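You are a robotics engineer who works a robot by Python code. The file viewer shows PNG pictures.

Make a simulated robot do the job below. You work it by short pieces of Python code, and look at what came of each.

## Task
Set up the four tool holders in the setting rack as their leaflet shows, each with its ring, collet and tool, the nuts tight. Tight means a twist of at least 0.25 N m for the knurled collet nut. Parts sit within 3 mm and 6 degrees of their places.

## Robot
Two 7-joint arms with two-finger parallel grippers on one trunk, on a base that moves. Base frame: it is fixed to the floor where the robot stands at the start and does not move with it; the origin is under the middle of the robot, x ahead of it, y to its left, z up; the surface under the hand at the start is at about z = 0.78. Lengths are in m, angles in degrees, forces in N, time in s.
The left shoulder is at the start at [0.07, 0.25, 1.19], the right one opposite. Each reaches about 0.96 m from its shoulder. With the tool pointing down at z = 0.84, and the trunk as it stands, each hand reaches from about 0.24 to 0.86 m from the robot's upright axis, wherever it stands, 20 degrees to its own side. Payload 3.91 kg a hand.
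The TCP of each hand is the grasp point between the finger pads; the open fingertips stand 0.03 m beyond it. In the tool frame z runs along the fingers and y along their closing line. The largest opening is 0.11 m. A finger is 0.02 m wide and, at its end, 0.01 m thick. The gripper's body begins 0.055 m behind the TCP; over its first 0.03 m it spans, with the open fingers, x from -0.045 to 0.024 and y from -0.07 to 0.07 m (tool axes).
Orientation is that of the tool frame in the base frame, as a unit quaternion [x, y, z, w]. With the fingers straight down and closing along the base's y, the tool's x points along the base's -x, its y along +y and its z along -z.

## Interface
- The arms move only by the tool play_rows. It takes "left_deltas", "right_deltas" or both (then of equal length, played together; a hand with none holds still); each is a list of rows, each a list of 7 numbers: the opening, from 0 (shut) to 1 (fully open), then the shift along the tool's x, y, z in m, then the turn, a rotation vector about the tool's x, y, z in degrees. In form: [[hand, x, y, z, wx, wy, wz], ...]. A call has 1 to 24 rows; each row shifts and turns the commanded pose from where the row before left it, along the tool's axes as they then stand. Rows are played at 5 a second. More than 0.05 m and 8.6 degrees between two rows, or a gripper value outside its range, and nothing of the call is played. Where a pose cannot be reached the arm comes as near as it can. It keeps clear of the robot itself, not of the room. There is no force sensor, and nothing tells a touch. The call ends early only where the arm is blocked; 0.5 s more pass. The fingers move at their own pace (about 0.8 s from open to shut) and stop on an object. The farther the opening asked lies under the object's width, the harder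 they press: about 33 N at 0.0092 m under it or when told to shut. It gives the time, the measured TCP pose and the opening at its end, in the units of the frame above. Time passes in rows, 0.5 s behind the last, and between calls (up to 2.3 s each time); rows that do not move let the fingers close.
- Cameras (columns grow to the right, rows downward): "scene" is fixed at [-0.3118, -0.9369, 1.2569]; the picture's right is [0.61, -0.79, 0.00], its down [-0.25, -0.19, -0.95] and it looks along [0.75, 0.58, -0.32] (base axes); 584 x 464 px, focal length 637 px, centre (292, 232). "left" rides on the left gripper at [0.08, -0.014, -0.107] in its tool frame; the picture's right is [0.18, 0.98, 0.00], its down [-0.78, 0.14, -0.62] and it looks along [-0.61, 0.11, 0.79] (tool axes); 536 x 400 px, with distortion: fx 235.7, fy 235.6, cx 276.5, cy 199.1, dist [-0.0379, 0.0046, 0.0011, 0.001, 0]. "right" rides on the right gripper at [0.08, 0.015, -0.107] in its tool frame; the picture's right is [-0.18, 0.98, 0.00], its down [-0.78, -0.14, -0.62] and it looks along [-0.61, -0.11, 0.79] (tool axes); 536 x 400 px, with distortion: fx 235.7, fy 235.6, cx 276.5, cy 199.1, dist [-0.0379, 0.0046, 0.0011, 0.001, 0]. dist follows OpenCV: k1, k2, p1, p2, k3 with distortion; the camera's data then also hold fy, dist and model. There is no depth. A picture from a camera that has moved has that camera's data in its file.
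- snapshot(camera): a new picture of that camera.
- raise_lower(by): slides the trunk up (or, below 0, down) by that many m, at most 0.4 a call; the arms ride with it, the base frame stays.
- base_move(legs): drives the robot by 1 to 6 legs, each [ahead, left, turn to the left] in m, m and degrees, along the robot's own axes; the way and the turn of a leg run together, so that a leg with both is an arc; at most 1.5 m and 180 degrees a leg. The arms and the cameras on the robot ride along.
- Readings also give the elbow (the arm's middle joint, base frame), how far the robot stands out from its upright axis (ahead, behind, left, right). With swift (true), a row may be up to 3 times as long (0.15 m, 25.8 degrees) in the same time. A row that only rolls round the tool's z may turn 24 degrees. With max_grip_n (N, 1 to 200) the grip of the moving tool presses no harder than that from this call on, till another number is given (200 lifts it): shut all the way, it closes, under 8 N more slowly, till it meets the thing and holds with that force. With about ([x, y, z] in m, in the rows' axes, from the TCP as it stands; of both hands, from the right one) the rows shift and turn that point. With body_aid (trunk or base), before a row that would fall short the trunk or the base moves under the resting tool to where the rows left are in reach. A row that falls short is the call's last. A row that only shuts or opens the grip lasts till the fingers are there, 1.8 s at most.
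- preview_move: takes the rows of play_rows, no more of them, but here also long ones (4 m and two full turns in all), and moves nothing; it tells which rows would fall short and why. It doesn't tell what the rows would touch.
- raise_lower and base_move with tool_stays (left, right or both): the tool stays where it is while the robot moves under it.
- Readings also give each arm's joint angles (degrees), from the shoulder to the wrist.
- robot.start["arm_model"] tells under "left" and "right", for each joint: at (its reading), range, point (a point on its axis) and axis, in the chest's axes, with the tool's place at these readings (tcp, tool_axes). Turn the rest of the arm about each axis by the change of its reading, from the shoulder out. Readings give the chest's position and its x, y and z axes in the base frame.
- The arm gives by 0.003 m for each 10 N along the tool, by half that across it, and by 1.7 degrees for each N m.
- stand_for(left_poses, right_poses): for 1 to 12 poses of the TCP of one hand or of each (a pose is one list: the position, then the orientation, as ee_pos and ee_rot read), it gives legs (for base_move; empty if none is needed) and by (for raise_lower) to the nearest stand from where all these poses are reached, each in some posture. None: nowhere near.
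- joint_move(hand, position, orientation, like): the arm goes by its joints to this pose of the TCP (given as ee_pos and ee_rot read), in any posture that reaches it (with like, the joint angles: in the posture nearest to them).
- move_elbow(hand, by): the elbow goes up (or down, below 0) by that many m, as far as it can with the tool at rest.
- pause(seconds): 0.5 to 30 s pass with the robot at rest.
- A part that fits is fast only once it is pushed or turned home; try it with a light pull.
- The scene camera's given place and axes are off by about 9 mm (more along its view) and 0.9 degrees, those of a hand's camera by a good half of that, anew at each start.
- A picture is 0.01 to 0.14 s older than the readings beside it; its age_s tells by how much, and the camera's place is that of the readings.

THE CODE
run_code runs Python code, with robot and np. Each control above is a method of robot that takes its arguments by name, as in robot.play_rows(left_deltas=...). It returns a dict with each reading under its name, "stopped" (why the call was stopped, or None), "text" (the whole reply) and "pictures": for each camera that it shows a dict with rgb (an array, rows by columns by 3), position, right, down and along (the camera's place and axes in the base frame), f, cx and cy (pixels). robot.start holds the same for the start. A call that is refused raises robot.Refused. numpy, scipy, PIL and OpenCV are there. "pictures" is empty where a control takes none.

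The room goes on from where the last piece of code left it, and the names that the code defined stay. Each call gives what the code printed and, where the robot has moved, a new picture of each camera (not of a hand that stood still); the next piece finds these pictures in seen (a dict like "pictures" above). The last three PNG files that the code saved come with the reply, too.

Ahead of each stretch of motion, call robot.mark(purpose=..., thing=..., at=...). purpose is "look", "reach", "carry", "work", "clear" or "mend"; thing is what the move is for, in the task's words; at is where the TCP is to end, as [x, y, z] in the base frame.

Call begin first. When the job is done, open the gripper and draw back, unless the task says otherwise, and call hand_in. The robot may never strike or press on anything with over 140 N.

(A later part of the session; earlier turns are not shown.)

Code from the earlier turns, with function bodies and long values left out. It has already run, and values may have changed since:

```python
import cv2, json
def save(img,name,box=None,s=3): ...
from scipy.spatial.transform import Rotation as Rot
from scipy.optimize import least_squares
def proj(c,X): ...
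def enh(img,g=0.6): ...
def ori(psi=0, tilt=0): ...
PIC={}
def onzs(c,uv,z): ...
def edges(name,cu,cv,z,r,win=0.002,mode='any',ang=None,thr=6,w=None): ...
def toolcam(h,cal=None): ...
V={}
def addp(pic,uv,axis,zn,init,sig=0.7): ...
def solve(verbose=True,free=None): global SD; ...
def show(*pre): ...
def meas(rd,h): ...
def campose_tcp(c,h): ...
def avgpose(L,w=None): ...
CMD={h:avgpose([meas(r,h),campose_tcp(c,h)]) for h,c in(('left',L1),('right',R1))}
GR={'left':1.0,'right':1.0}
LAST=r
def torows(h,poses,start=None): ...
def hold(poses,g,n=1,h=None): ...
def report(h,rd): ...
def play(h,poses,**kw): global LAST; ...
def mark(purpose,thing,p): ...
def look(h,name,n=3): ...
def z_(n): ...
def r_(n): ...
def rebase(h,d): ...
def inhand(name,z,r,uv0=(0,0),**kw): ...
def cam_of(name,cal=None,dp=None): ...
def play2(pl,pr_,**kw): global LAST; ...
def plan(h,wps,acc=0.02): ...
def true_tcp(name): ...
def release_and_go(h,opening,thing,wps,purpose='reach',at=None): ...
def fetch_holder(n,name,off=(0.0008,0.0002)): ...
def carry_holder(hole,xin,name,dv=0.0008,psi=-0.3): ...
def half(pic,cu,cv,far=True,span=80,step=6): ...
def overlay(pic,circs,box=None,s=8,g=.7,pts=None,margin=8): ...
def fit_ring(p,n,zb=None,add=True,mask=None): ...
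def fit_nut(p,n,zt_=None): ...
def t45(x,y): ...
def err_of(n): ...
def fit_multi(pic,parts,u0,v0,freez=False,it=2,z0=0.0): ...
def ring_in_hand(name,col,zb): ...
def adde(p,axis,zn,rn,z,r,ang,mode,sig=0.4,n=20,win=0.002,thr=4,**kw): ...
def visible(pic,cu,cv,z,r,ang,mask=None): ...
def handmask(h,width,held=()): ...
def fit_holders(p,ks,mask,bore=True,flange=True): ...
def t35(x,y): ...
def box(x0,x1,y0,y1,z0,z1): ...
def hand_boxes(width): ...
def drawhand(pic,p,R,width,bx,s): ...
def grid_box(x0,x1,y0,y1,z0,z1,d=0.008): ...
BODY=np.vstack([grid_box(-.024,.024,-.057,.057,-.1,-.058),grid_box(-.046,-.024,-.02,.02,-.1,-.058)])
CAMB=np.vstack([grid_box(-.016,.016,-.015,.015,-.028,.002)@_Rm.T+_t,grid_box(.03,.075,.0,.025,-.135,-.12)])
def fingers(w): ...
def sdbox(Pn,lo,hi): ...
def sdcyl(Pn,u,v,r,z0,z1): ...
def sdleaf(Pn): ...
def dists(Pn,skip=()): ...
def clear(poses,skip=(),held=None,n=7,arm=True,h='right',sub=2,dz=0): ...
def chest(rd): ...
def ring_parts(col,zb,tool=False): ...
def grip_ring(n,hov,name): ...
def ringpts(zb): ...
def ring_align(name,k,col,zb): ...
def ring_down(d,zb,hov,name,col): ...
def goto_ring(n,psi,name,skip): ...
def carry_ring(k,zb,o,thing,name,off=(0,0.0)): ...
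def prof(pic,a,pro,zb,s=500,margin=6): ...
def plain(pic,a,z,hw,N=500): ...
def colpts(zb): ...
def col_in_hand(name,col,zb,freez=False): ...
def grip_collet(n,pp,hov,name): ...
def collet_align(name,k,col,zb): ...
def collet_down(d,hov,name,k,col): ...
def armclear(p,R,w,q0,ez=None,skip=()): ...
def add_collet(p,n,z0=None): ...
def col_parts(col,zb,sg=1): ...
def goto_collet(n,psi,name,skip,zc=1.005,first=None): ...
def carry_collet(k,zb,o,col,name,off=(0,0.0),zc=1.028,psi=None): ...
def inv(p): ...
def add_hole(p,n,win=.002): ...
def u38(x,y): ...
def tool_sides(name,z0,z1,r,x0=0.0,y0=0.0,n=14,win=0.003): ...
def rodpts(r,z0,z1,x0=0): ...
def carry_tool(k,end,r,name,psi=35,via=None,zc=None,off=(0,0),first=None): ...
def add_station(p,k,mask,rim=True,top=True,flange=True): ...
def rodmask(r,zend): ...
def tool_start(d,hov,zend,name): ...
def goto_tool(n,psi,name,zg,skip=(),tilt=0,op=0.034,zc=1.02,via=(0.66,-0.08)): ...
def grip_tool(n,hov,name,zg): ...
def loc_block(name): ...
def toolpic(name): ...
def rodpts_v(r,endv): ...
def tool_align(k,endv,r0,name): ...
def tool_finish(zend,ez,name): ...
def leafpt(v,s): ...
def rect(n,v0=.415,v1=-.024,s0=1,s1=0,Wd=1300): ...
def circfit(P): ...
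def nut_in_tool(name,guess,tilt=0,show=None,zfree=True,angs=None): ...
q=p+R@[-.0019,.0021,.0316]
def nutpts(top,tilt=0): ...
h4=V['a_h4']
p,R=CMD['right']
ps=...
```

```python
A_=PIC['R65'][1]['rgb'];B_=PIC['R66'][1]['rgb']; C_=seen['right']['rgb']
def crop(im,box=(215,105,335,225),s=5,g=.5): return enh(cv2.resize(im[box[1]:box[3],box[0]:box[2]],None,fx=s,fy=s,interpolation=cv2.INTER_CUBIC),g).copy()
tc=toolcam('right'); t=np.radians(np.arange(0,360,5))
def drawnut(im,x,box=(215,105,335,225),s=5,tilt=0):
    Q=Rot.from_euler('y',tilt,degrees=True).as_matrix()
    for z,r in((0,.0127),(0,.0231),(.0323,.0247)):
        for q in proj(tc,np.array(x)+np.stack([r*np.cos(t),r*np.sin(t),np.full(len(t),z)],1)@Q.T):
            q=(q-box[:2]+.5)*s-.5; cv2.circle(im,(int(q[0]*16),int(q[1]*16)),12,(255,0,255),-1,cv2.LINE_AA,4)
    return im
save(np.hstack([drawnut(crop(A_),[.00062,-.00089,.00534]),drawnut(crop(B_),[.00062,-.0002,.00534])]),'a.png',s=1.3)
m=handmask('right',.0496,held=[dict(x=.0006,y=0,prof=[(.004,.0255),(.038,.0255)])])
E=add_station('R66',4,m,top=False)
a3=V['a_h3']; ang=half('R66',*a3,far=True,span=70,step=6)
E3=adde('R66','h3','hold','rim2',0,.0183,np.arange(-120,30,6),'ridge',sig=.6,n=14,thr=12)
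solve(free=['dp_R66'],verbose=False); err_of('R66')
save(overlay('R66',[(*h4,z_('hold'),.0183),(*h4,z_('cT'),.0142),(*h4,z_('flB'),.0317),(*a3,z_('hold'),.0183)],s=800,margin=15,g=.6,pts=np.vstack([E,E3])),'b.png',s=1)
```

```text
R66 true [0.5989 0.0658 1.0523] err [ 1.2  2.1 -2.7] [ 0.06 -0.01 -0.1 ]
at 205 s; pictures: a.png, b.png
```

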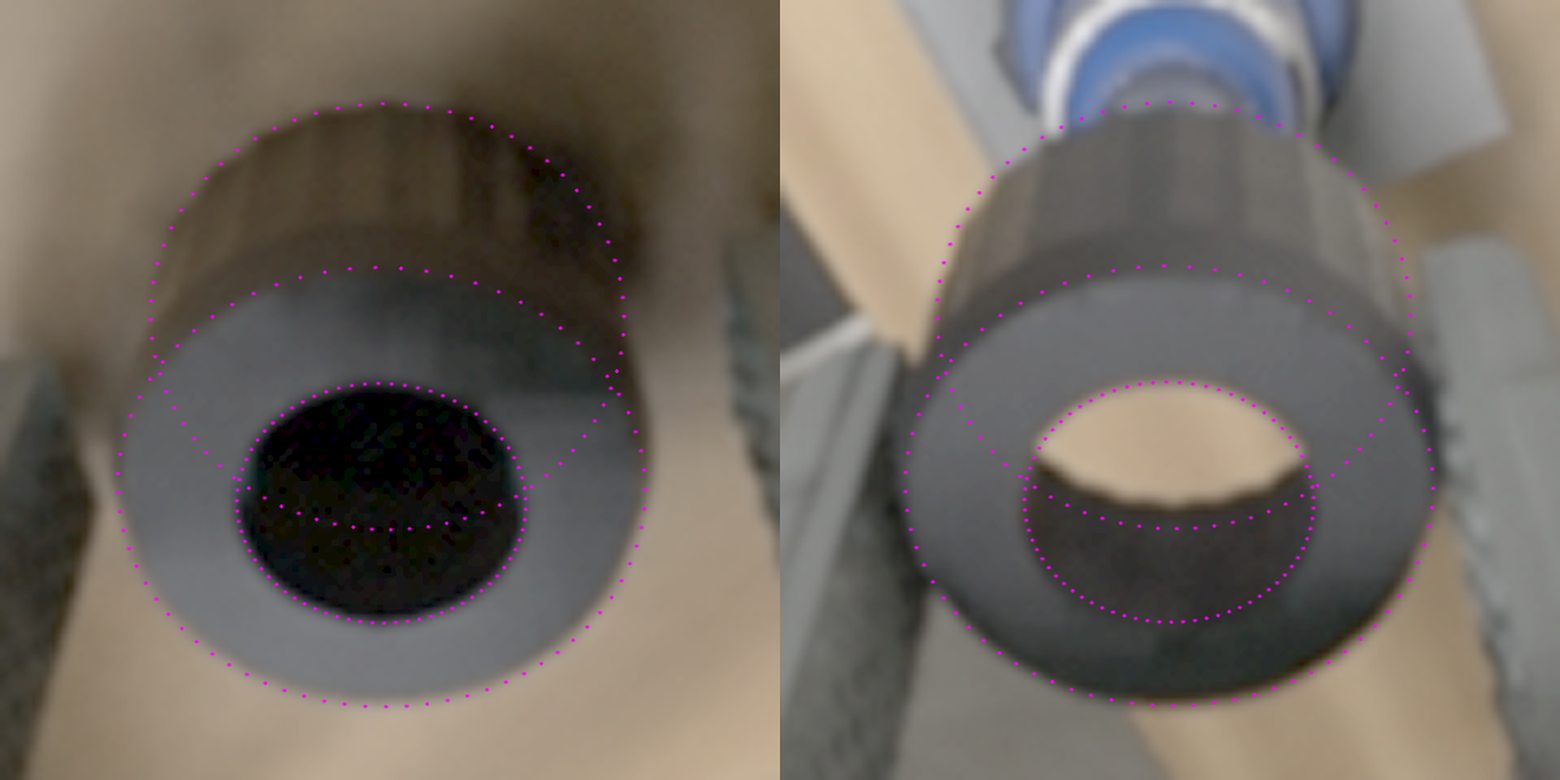

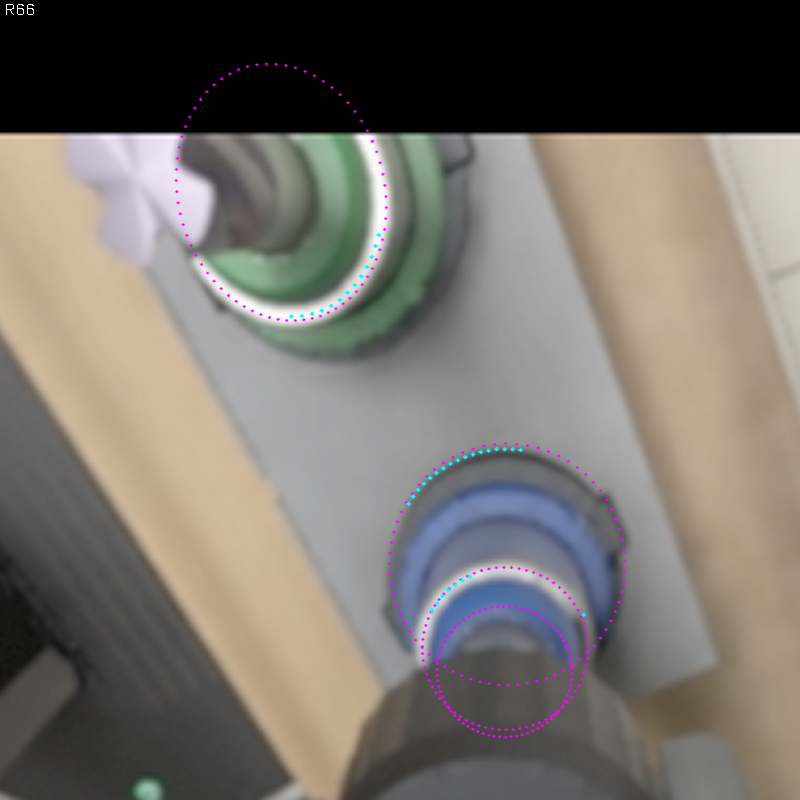

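```python
NT=np.array([.0006,-.0002,.0053]); R=CMD['right'][1]; off=(R@NT)[:2]
xy=h4-off-np.array([.001,.0017])
ps=plan('right',[dict(p=[*xy,1.04],v=.012,b=.004),dict(p=[*xy,1.015],v=.012)])
play('right',ps); look('right','R67',3)
def station_edges(p,k,mask,verbose=True):
    a=V['a_h%d'%k]; E=[np.zeros((0,2))]
    ang=visible(p,*a,z_('hold'),.0183,half(p,*a,far=False,span=80,step=4),mask)
    if len(ang)>8: E.append(adde(p,'h%d'%k,'hold','rim2',0,.0183,ang,'ridge',sig=.6,n=14,thr=8))
    ang=half(p,*a,far=False,span=76,step=4); ang=ang[(np.abs((ang%360)-180)>24)&(np.abs(((ang+180)%360)-180)>24)]
    ang=visible(p,*a,z_('flB'),.0317,ang,mask)
    if len(ang)>6: E.append(adde(p,'h%d'%k,'flB','flB',0,.0317,ang,'rise',sig=.5,n=18))
    return np.vstack(E)
E=station_edges('R67',4,m); solve(free=['dp_R67'],verbose=False); err_of('R67')
save(overlay('R67',[(*h4,z_('hold'),.0183),(*h4,z_('flB'),.0317),(*h4,.998,.01),(*h4,1.008,.0003)],s=800,margin=25,g=.6,pts=E),'b.png',s=1)
print({k:v for k,v in V.items() if k[:2] in('z_','r_')})
```

```text
right t 206.6 at [0.5977 0.0611 1.0125] err mm [ 0.9 -0.3 -2.5] deg [-0.08  0.08 -0.1 ] width 0.0496 q [97.9, 23.4, -95.2, 122.6, 95.0, -84.4, -155.9] elbow [ 0.63 -0.3   1.24] 
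R67 camera-derived TCP minus command, mm [-0.7  1.8 -1.8] [-0.03  0.15 -0.24]
R67 true [0.5979 0.0631 1.0122] err [ 1.2  1.7 -2.8] [-0.02  0.01 -0.16]
{'z_ring': array([0.7909]), 'z_col': array([0.8188]), 'z_nut': array([0.8131]), 'z_reamer': array([0.9202]), 'z_drill': array([0.9128]), 'z_rack': array([0.8785]), 'z_tab': array([0.7807]), 'z_st': array([0.8774]), 'z_blk1t': array([0.8096]), 'r_hole': array([0.0228]), 'z_hold': array([0.9413]), 'r_rim': array([0.018]), 'z_leafTR': array([1.0435]), 'r_bore': array([0.0168]), 'r_ringO': array([0.0264]), 'r_ringI': array([0.0206]), 'r_nutT': array([0.023]), 'r_nutO': array([0.0247]), 'r_flB': array([0.0309]), 'r_noseT': array([0.019]), 'z_flB': array([0.8804]), 'z_mill': array([0.8898]), 'z_spot': array([0.8785]), 'z_noseC': array([0.9389]), 'r_noseC': array([0.0197]), 'z_colT': array([0.82]), 'r_colT': array([0.0141]), 'z_colW': array([0.8087]), 'r_colW': array([0.0165]), 'z_blk': array([0.8127]), 'r_bdrill': array([0.0051]), 'r_bmill': array([0.0083]), 'r_bspot': array([0.0103]), 'r_breamer': array([0.0061]), 'z_cT': array([0.9543]), 'r_rim2': array([0.0188]), 'r_bhole': array([0.0056]), 'r_bholedrill': array([0.0055])}
at 207 s; pictures: scene, right, b.png
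```

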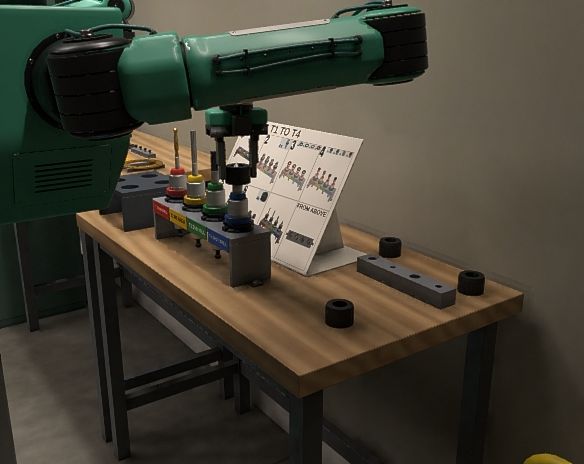

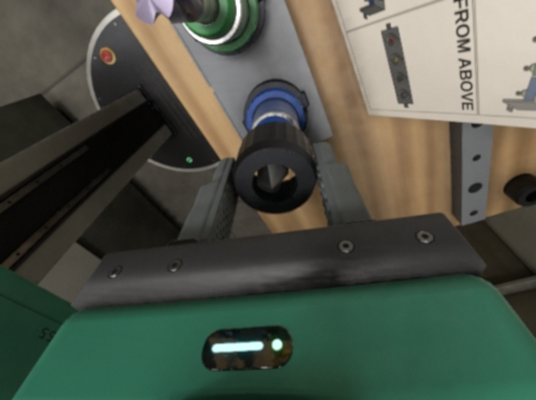

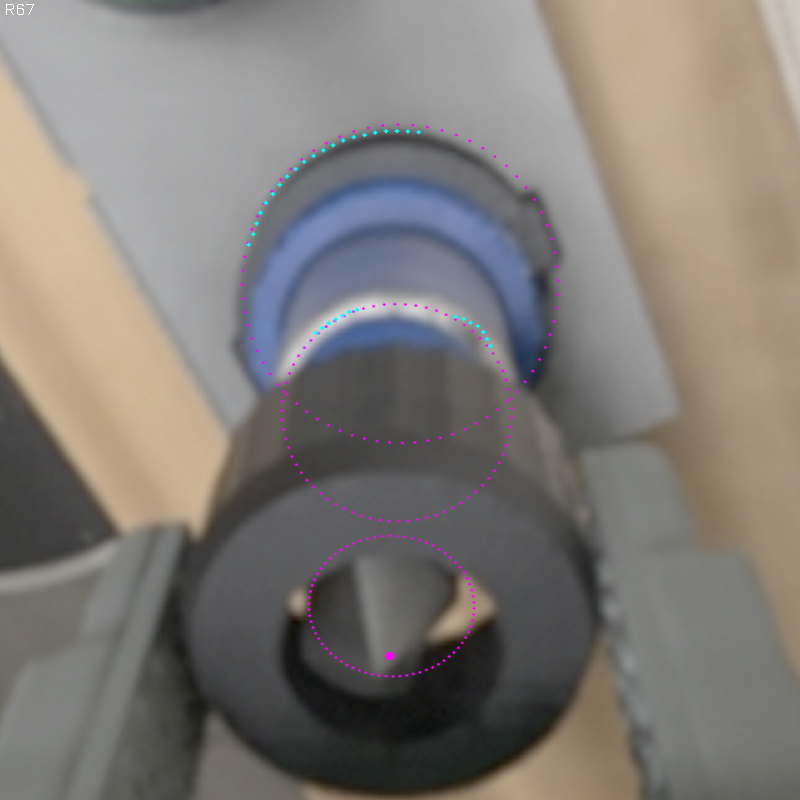

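```python
xy=xy+[-.0005,0]
ps=plan('right',[dict(p=[*xy,.988],v=.012),dict(p=[*xy,.977],v=.004)])
rd=play('right',ps); look('right','R68',3)
E=station_edges('R68',4,m); solve(free=['dp_R68'],verbose=False); err_of('R68')
save(overlay('R68',[(*h4,z_('flB'),.0309),(*h4,1.0105,.0003)],s=800,margin=35,g=.6,pts=E),'b.png',s=1)
save(drawnut(crop(PIC['R68'][1]['rgb']),NT),'a.png',s=1)
```

```text
right t 208.1 at [0.5965 0.0626 0.9757] err mm [ 0.3  1.3 -1.3] deg [-0.08  0.08 -0.1 ] width 0.0496 q [94.9, 23.0, -98.6, 122.5, 90.2, -81.9, -155.3] elbow [ 0.64 -0.3   1.22] 
R68 camera-derived TCP minus command, mm [-0.4  0.3  0.1] [-0.01  0.19 -0.18]
R68 true [0.5977 0.0632 0.9758] err [ 1.5  1.8 -1.2] [ 0.02  0.04 -0.12]
at 208 s; pictures: scene, right, b.png, a.png
```

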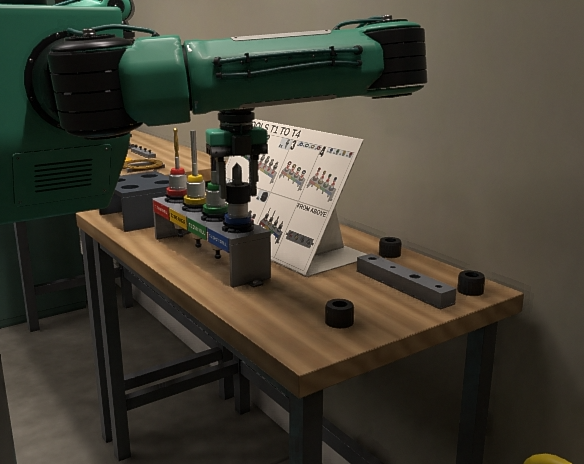

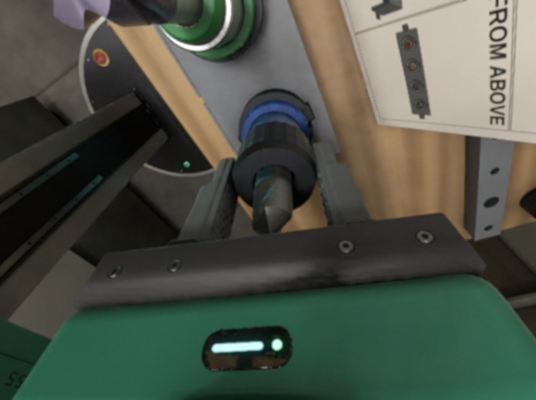

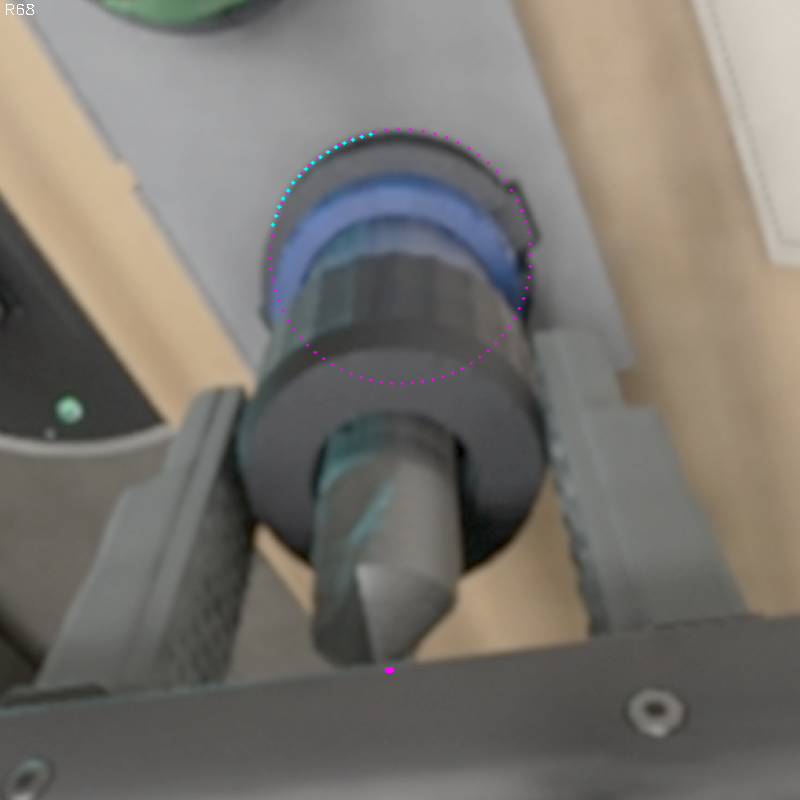

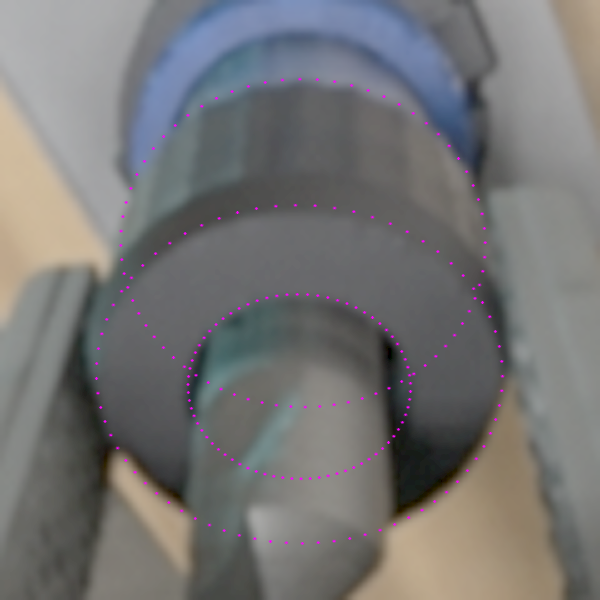

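```python
ps=plan('right',[dict(p=[*xy,.9725],v=.003)])
rd=play('right',ps); look('right','R69',3)
def flange_z(name,k):
    # height of the hand from the flange's and ring's edges, with x,y free
    E=station_edges(name,k,m); solve(free=['dp_'+name],verbose=False); return err_of(name)
flange_z('R69',4)
save(np.hstack([crop(PIC[n][1]['rgb'],box=(215,70,335,240),s=5) for n in('R68','R69')]),'a.png',s=1)
```

```text
right t 208.8 at [0.5975 0.062  0.9711] err mm [ 1.2  0.6 -1.4] deg [-0.08  0.08 -0.1 ] width 0.0496 q [94.5, 22.8, -98.9, 122.4, 89.7, -81.7, -155.4] elbow [ 0.64 -0.3   1.22] 
R69 camera-derived TCP minus command, mm [-0.3  1.3 -1. ] [-0.08  0.05 -0.09]
R69 true [0.5981 0.0634 0.9708] err [ 1.8  2.1 -1.7] [-0.01 -0.01 -0.08]
at 209 s; pictures: scene, right, a.png
```

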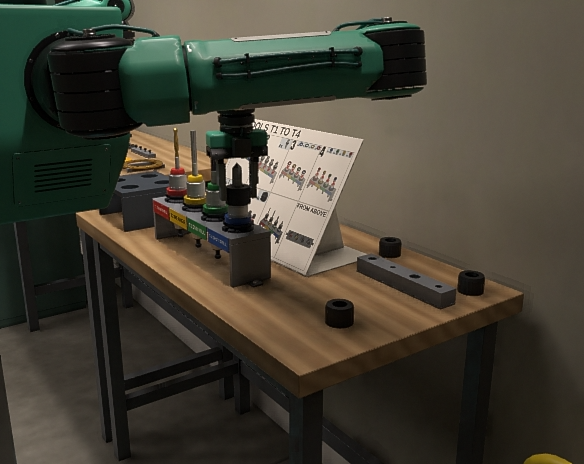

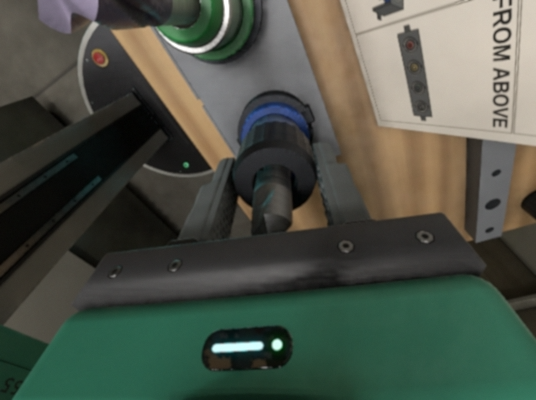

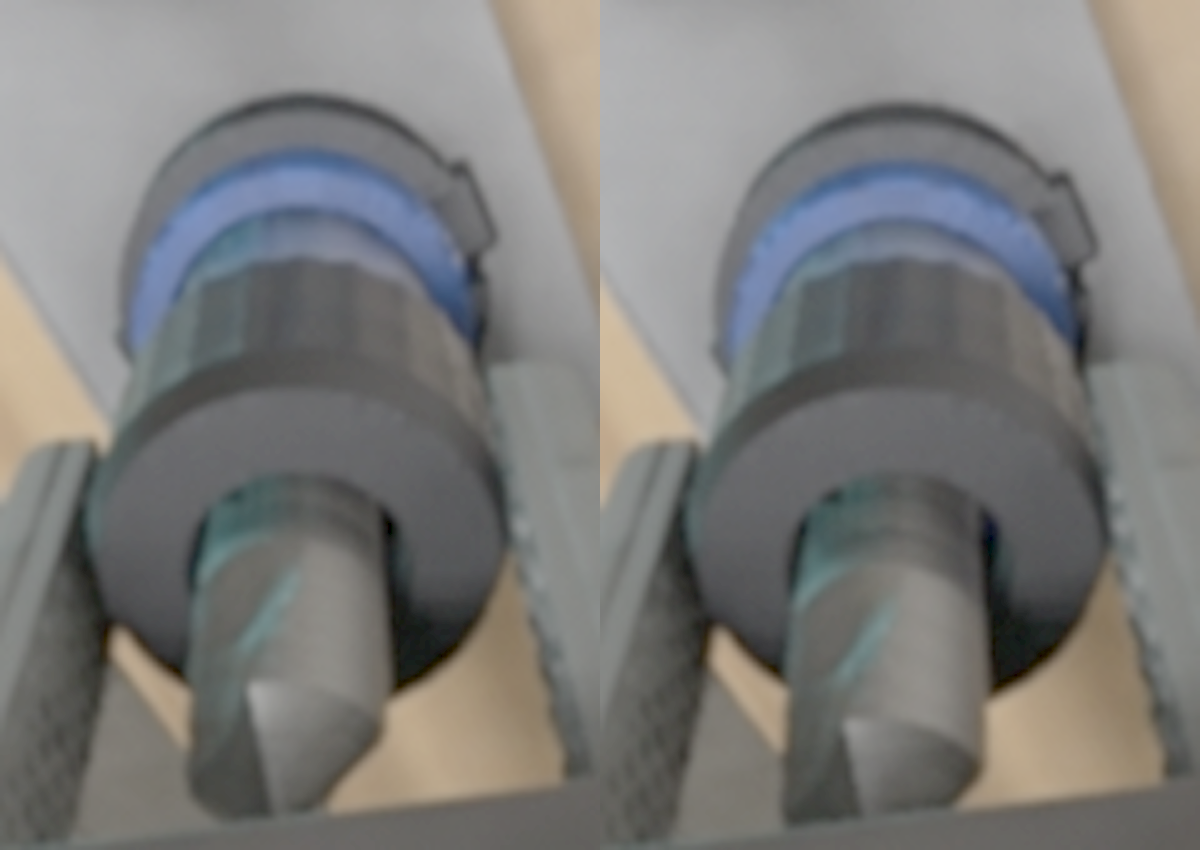

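```python
ps=plan('right',[dict(p=[*xy,.967],v=.003)])
rd=play('right',ps); look('right','R70',3)
flange_z('R70',4)
save(np.hstack([crop(PIC[n][1]['rgb'],box=(215,70,335,240),s=5) for n in('R69','R70')]),'a.png',s=1)
```

```text
right t 209.5 at [0.5971 0.0626 0.9686] err mm [0.8 1.2 1.6] deg [-0.08 -0.08 -0.1 ] width 0.0496 q [94.3, 22.7, -99.1, 122.3, 89.2, -81.6, -155.3] elbow [ 0.64 -0.3   1.22] 
R70 camera-derived TCP minus command, mm [-1.1  2.3  1.9] [-0.15 -0.07 -0.12]
R70 true [0.5976 0.0638 0.9683] err [1.3 2.4 1.3] [-0.07 -0.16 -0.09]
at 210 s; pictures: scene, a.png
```

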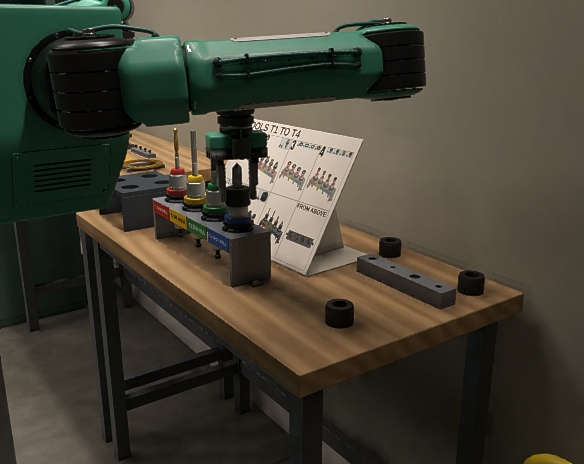

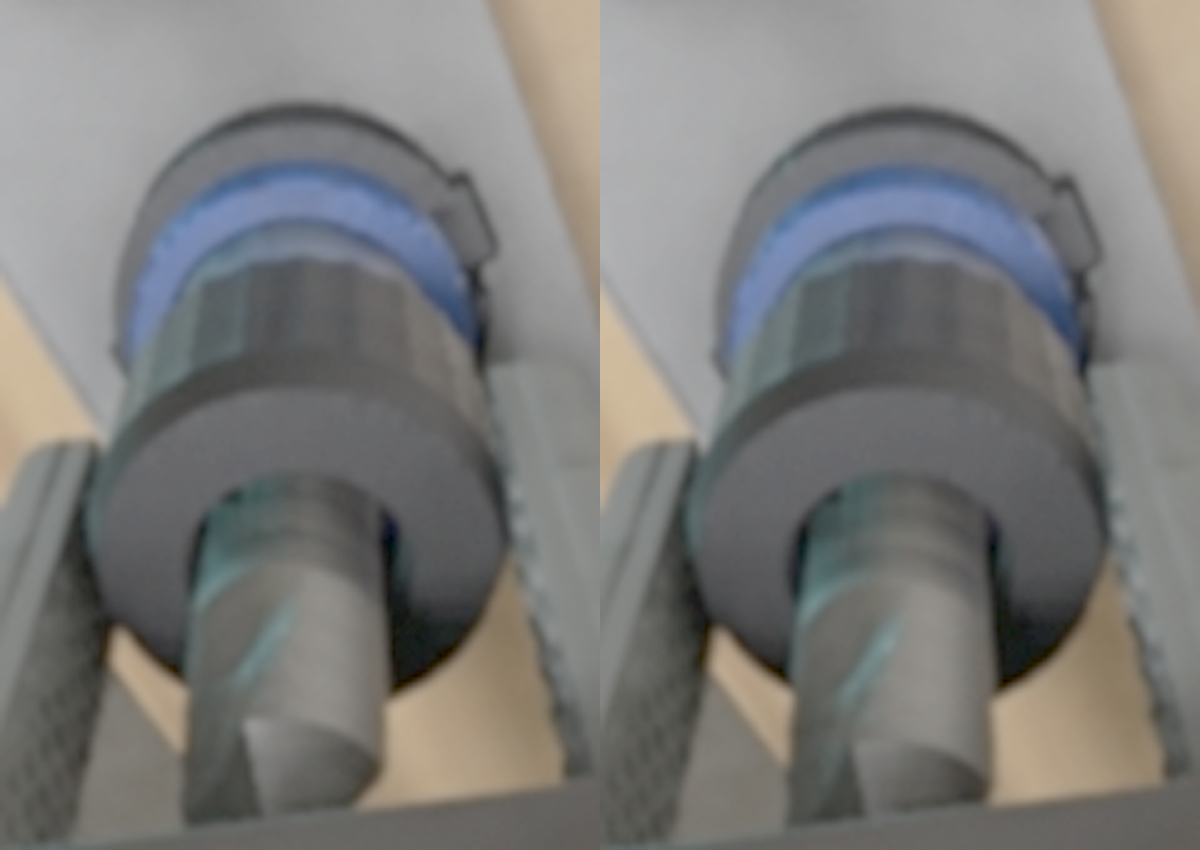

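```python
def rollrows(h,deg,vmax=22,acc=9,g=None,endslow=None):
    p,R=CMD[h]; N=2
    while True:
        i=np.arange(N); st=np.minimum(np.minimum(acc*(i+.7),(endslow or acc)*(N-i-.3)),vmax)
        if st.sum()>=abs(deg): break
        N+=1
    cum=np.cumsum(st*deg/st.sum())
    return [(p,R@Rot.from_euler('z',c_,degrees=True).as_matrix(),GR[h] if g is None else g/.11) for c_ in cum]
def psi_of(R): return np.degrees(np.arctan2(-R[1,0],-R[0,0]))
mark('work','collet nut on T4',[*h4,.965])
rd=play('right',rollrows('right',120),max_grip_n=18); look('right','R71',3)
flange_z('R71',4); print(psi_of(CMD['right'][1]))
save(np.hstack([crop(PIC[n][1]['rgb'],box=(215,70,335,240),s=5) for n in('R70','R71')]),'a.png',s=1)
```

```text
right t 211.5 at [0.5968 0.064  0.9675] err mm [0.6 2.6 0.5] deg [ 0.05  0.22 -0.1 ] width 0.0494 q [93.0, 22.9, -98.1, 122.3, 88.6, -82.4, -35.4] elbow [ 0.64 -0.3   1.21] 
R71 camera-derived TCP minus command, mm [-0.   2.4  2.7] [0.14 0.17 0.02]
R71 true [0.5976 0.064  0.9685] err [1.4 2.6 1.5] [ 0.1   0.13 -0.06]
135.0
at 211 s; pictures: scene, right, a.png
```

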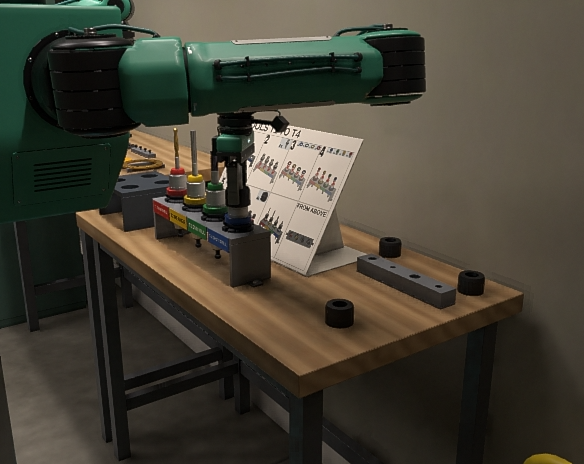

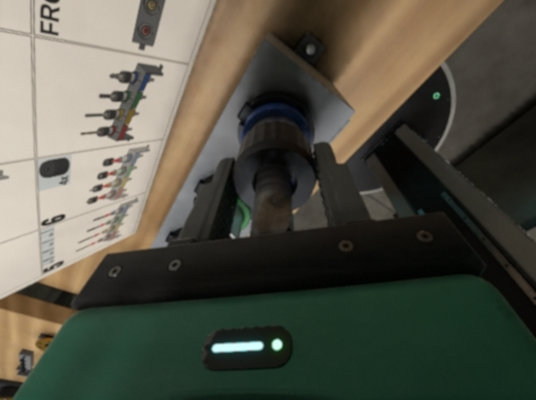

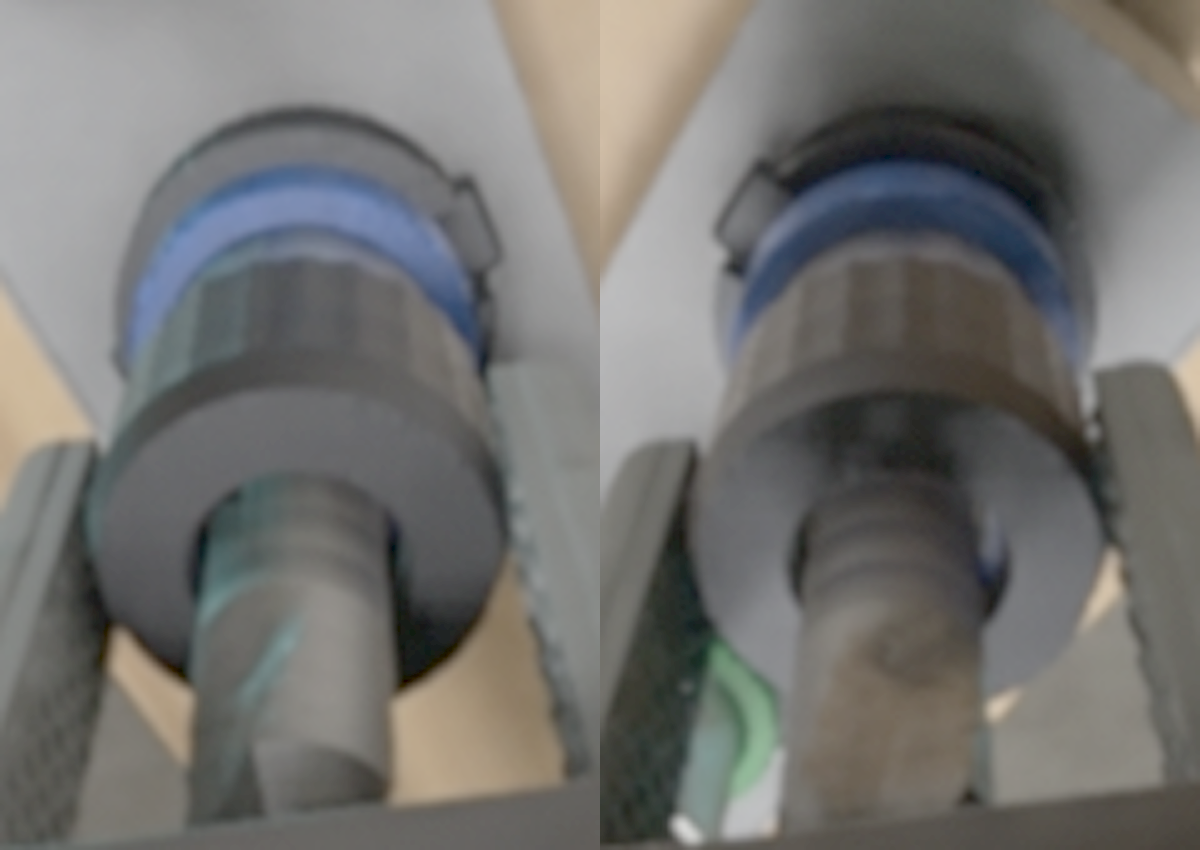

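```python
rd=play('right',rollrows('right',197)); look('right','R72',3)
flange_z('R72',4); print(psi_of(CMD['right'][1]))
save(np.hstack([crop(PIC[n][1]['rgb'],box=(215,70,335,240),s=5) for n in('R70','R72')]),'a.png',s=1)
print(rd['text'])
```

```text
right t 214.0 at [0.5962 0.0621 0.9658] err mm [-0.1  0.7 -1.2] deg [-0.11  0.04 -0.19] width 0.0494 q [92.7, 23.1, -96.8, 122.5, 88.8, -83.8, 161.9] elbow [ 0.63 -0.31  1.2 ] 
R72 camera-derived TCP minus command, mm [0.3 1.3 0.6] [-0.08 -0.04 -0.28]
R72 true [0.5971 0.0638 0.9664] err [ 0.8  2.4 -0.6] [-0.01 -0.03 -0.21]
-61.999999999999936
time: 214.0
left_ee_pos: [0.7271, 0.3768, 1.1195]
left_ee_rot: [0.442, 0.897, -0.001, -0.004]
left_gripper_width: 0.0642
left_joint angles: [44.1, 93.6, -24.5, 119.4, 102.3, -105.9, -6.2]
left_elbow: [0.466, 0.6177, 1.2064]
right_ee_pos: [0.5869, -0.1218, 0.9658]
right_ee_rot: [0.642, 0.767, -0.001, 0.0]
right_gripper_width: 0.0494
right_joint angles: [92.7, 23.1, -96.8, 122.5, 88.8, -83.8, 161.9]
right_elbow: [0.5091, -0.4849, 1.1981]
right joints allow a turn about the tool's z of: [10.0, -330.0]
trunk travel left (down, up): [-0.625, 0.315]
robot x, y, heading: [0.2039, 0.0148, -17.3]
stands out: [0.511, 0.29, 0.725, 0.453]
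chest position: [0.2068, 0.0207, 1.1826]
chest axes: [[0.9543, -0.2987, -0.0028], [0.2987, 0.9543, -0.0018], [0.0032, 0.0009, 1.0]]
at 214 s; pictures: scene, right, a.png
```

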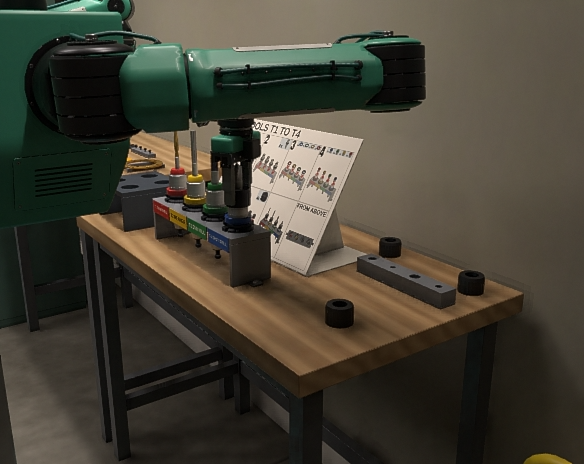

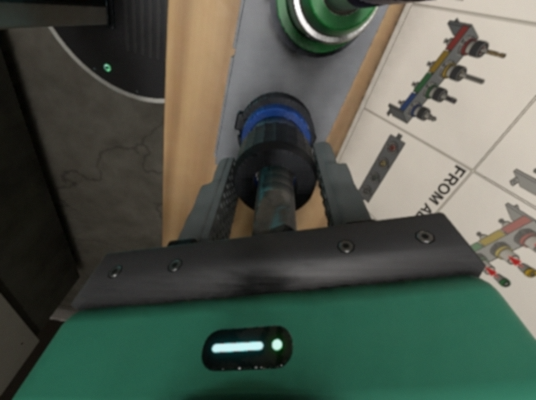

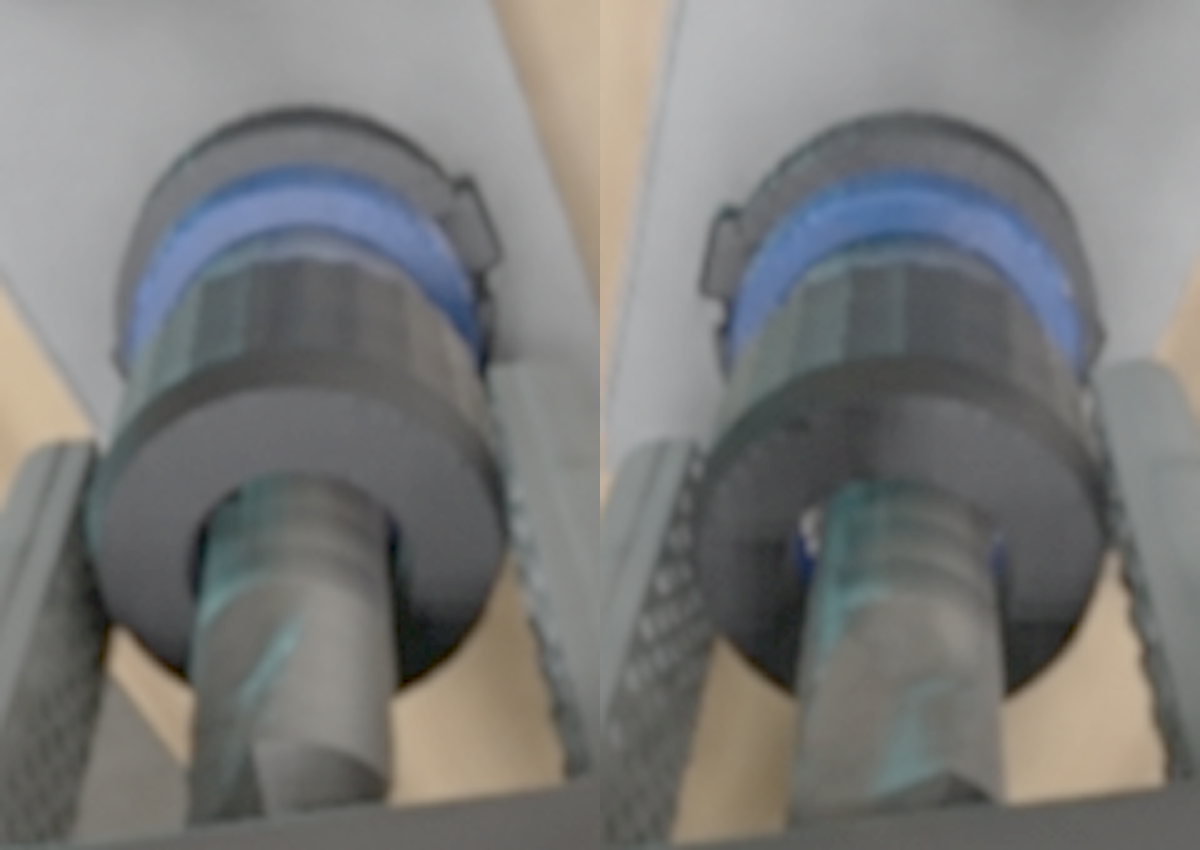

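```python
ps=hold([],.062,1,'right'); ps+=rollrows('right',-322,vmax=23.5,acc=12,g=.062)
print(len(ps)); rd=play('right',ps); look('right','R73',3)
flange_z('R73',4)
save(np.hstack([drawnut(crop(PIC[n][1]['rgb'],box=(215,70,335,240),s=5),x_,box=(215,70,335,240)) for n,x_ in(('R70',NT),('R73',NT))]),'a.png',s=1)
```

```text
17
right t 218.1 at [0.5968 0.061  0.9671] err mm [ 0.6 -0.3  0.1] deg [ 0.16  0.01 -0.17] width 0.0617 q [94.9, 23.1, -97.9, 122.6, 90.4, -82.4, -160.4] elbow [ 0.63 -0.31  1.21] 
R73 camera-derived TCP minus command, mm [-0.7  0.2 -0.9] [ 0.15 -0.02 -0.05]
R73 true [0.5967 0.0624 0.9662] err [ 0.5  1.  -0.8] [ 0.22 -0.04 -0.11]
at 218 s; pictures: scene, right, a.png
```

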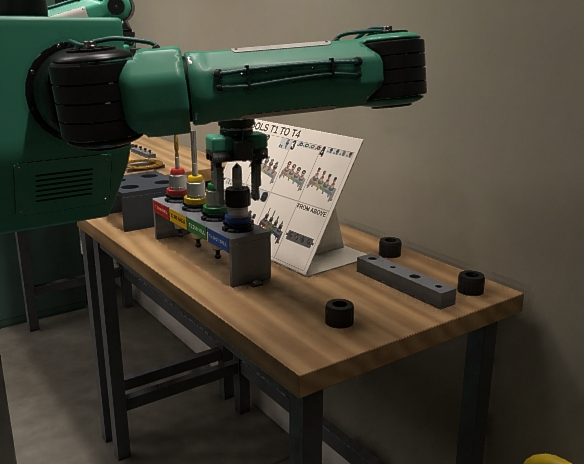

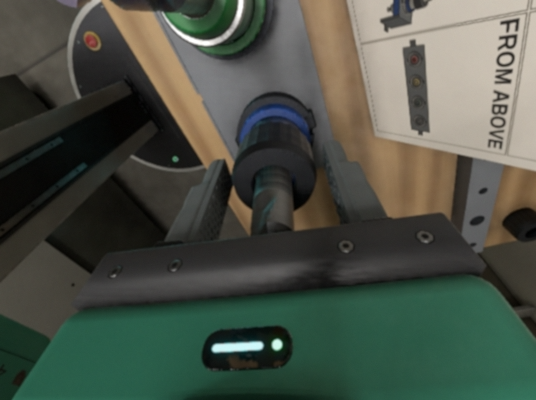

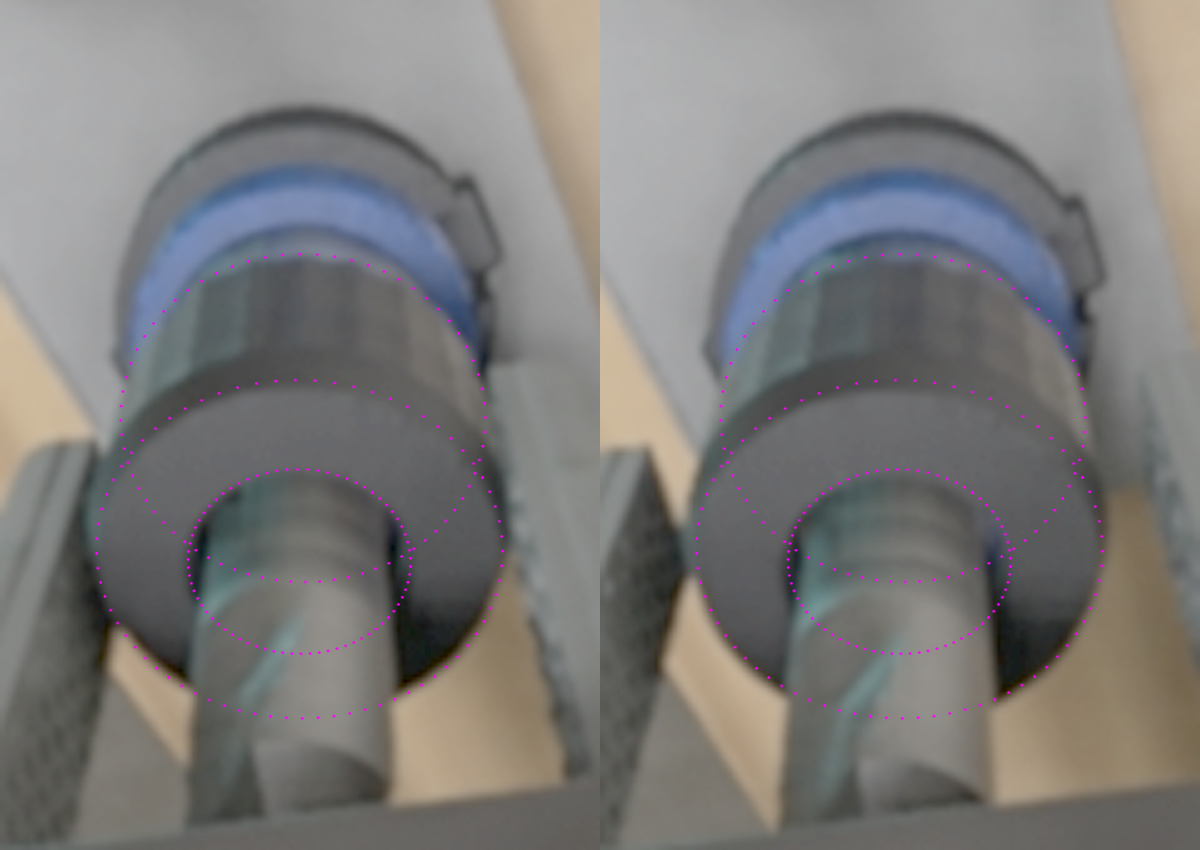

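```python
p,R=CMD['right']
play('right',hold([],.040,1,'right'),max_grip_n=18); look('right','R74',3)
rr=rollrows('right',110); rr=[(q+[0,0,-.0025],Q,g) for q,Q,g in rr]
rd=play('right',rr); look('right','R75',3)
flange_z('R75',4); print(psi_of(CMD['right'][1]))
save(np.hstack([crop(PIC[n][1]['rgb'],box=(215,70,335,240),s=5) for n in('R74','R75')]),'a.png',s=1)
```

```text
right t 219.3 at [0.5968 0.0625 0.9647] err mm [ 0.5  1.1 -2.3] deg [-0.09  0.08  0.09] width 0.0497 q [94.9, 22.9, -97.9, 122.3, 90.6, -82.5, -160.7] elbow [ 0.63 -0.3   1.21] 
R74 camera-derived TCP minus command, mm [-1.3  1.4 -0.4] [-0.12  0.16  0.03]
right t 221.3 at [0.5966 0.0628 0.9642] err mm [ 0.4  1.4 -0.3] deg [ 0.11 -0.01  0.28] width 0.0497 q [94.5, 23.1, -97.5, 122.5, 90.3, -82.6, -50.8] elbow [ 0.63 -0.3   1.2 ] 
R75 camera-derived TCP minus command, mm [0.9 2.7 0.8] [0.22 0.01 0.21]
R75 true [0.5978 0.0635 0.9645] err [1.6 2.1 0. ] [ 0.17 -0.05  0.23]
150.00000000000009
at 221 s; pictures: scene, right, a.png
```

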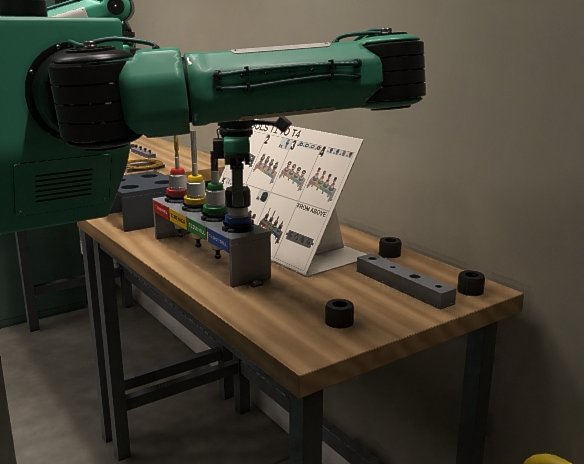

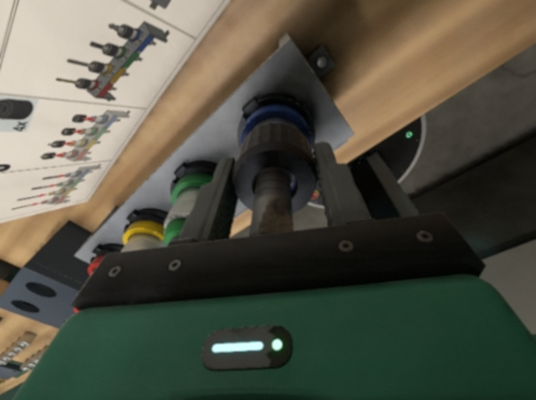

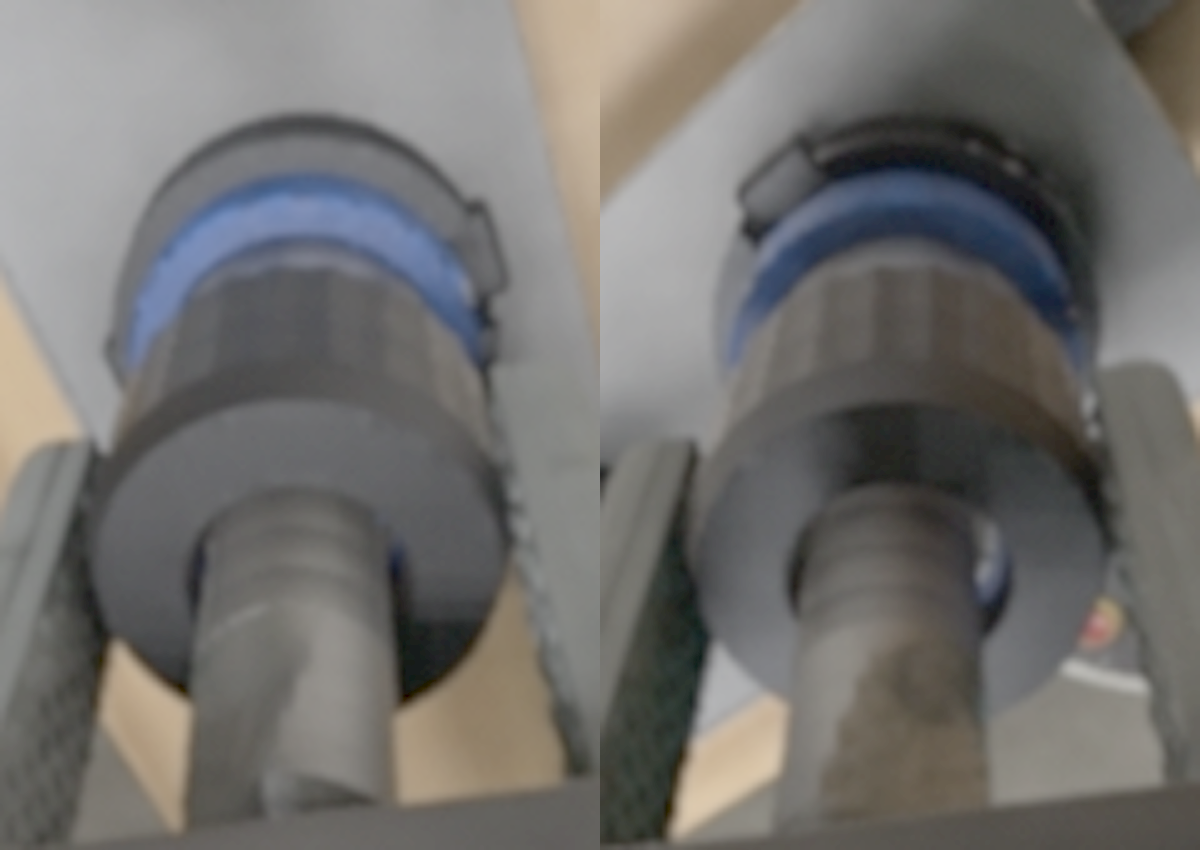

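```python
def knurl(name,x,tilt=0,span=64):
    h,c=PIC[name]; tc=toolcam(h); Q=Rot.from_euler('y',tilt,degrees=True).as_matrix()
    t=np.radians(np.arange(-span,span+.1,.2)); zz=np.linspace(-.002,.037,90); T,Z=np.meshgrid(t,zz)
    X=np.array(x)+np.stack([.0248*np.cos(T),.0248*np.sin(T),Z],-1).reshape(-1,3)@Q.T
    q=proj(tc,X).reshape(*T.shape,2).astype(np.float32); im=cv2.remap(c['rgb'].astype(np.float32),q[...,0],q[...,1],cv2.INTER_CUBIC)
    g=im.mean(2); mid=g[25:70]; lo,hi=np.percentile(mid,1),np.percentile(mid,99); g=np.clip((g-lo)/(hi-lo)*200+25,0,255).astype(np.uint8)
    out=np.repeat(g[...,None],3,2).copy(); cv2.putText(out,name,(4,14),0,.5,(255,255,0)); return out
N2=np.array([-.0007,-.0002,.0053])
save(np.vstack([knurl(n,x_) for n,x_ in(('R70',NT),('R71',NT),('R72',NT),('R73',NT),('R74',N2),('R75',N2))]),'a.png',s=1.6)
```

```text
at 221 s; pictures: a.png
```

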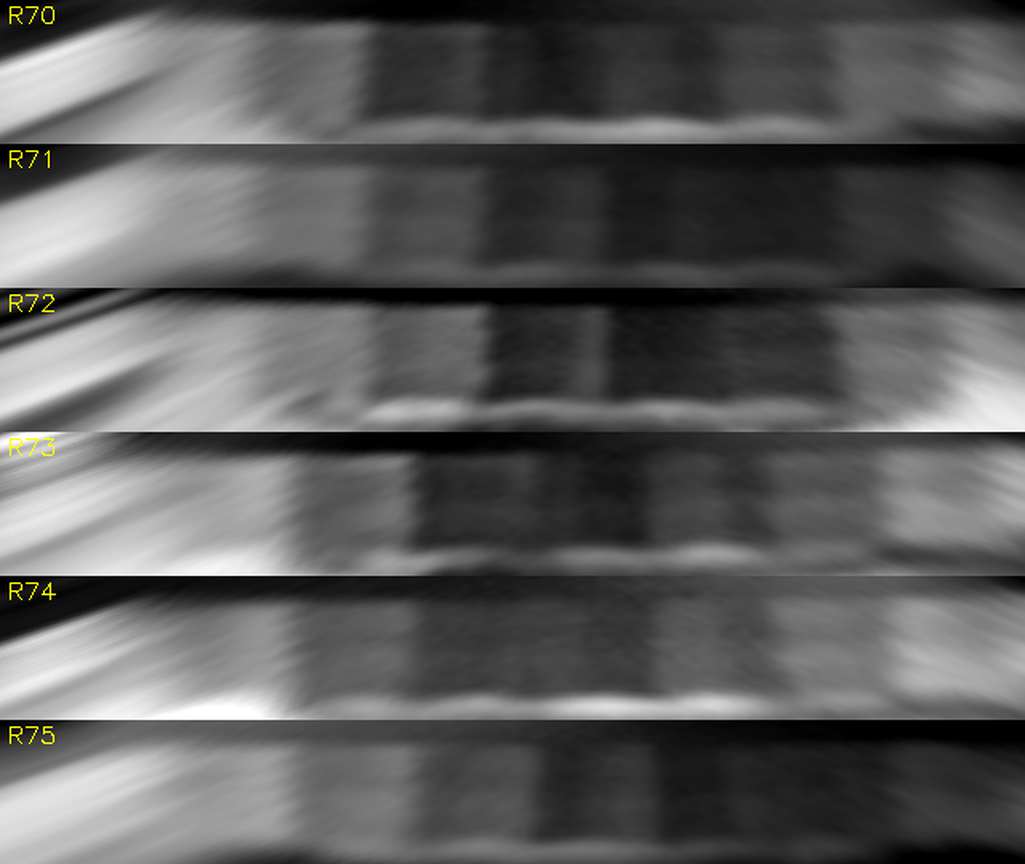

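```python
rd=play('right',rollrows('right',100)); look('right','R76',3)
flange_z('R76',4); print(psi_of(CMD['right'][1]))
save(np.vstack([knurl(n,x_) for n,x_ in(('R74',N2),('R75',N2),('R76',N2))]),'a.png',s=1.6)
save(np.hstack([crop(PIC[n][1]['rgb'],box=(215,70,335,240),s=5) for n in('R75','R76')]),'b.png',s=1)
```

```text
right t 223.0 at [0.5959 0.0629 0.966 ] err mm [-0.3  1.5  1.5] deg [ 0.22 -0.13  0.08] width 0.0498 q [95.1, 23.0, -98.0, 122.6, 90.3, -82.1, 49.4] elbow [ 0.63 -0.3   1.2 ] 
R76 camera-derived TCP minus command, mm [1.8 1.7 1.6] [ 0.25 -0.14  0.13]
R76 true [0.5968 0.0628 0.966 ] err [0.5 1.4 1.5] [ 0.23 -0.12  0.11]
50.00000000000008
at 223 s; pictures: scene, right, a.png, b.png
```

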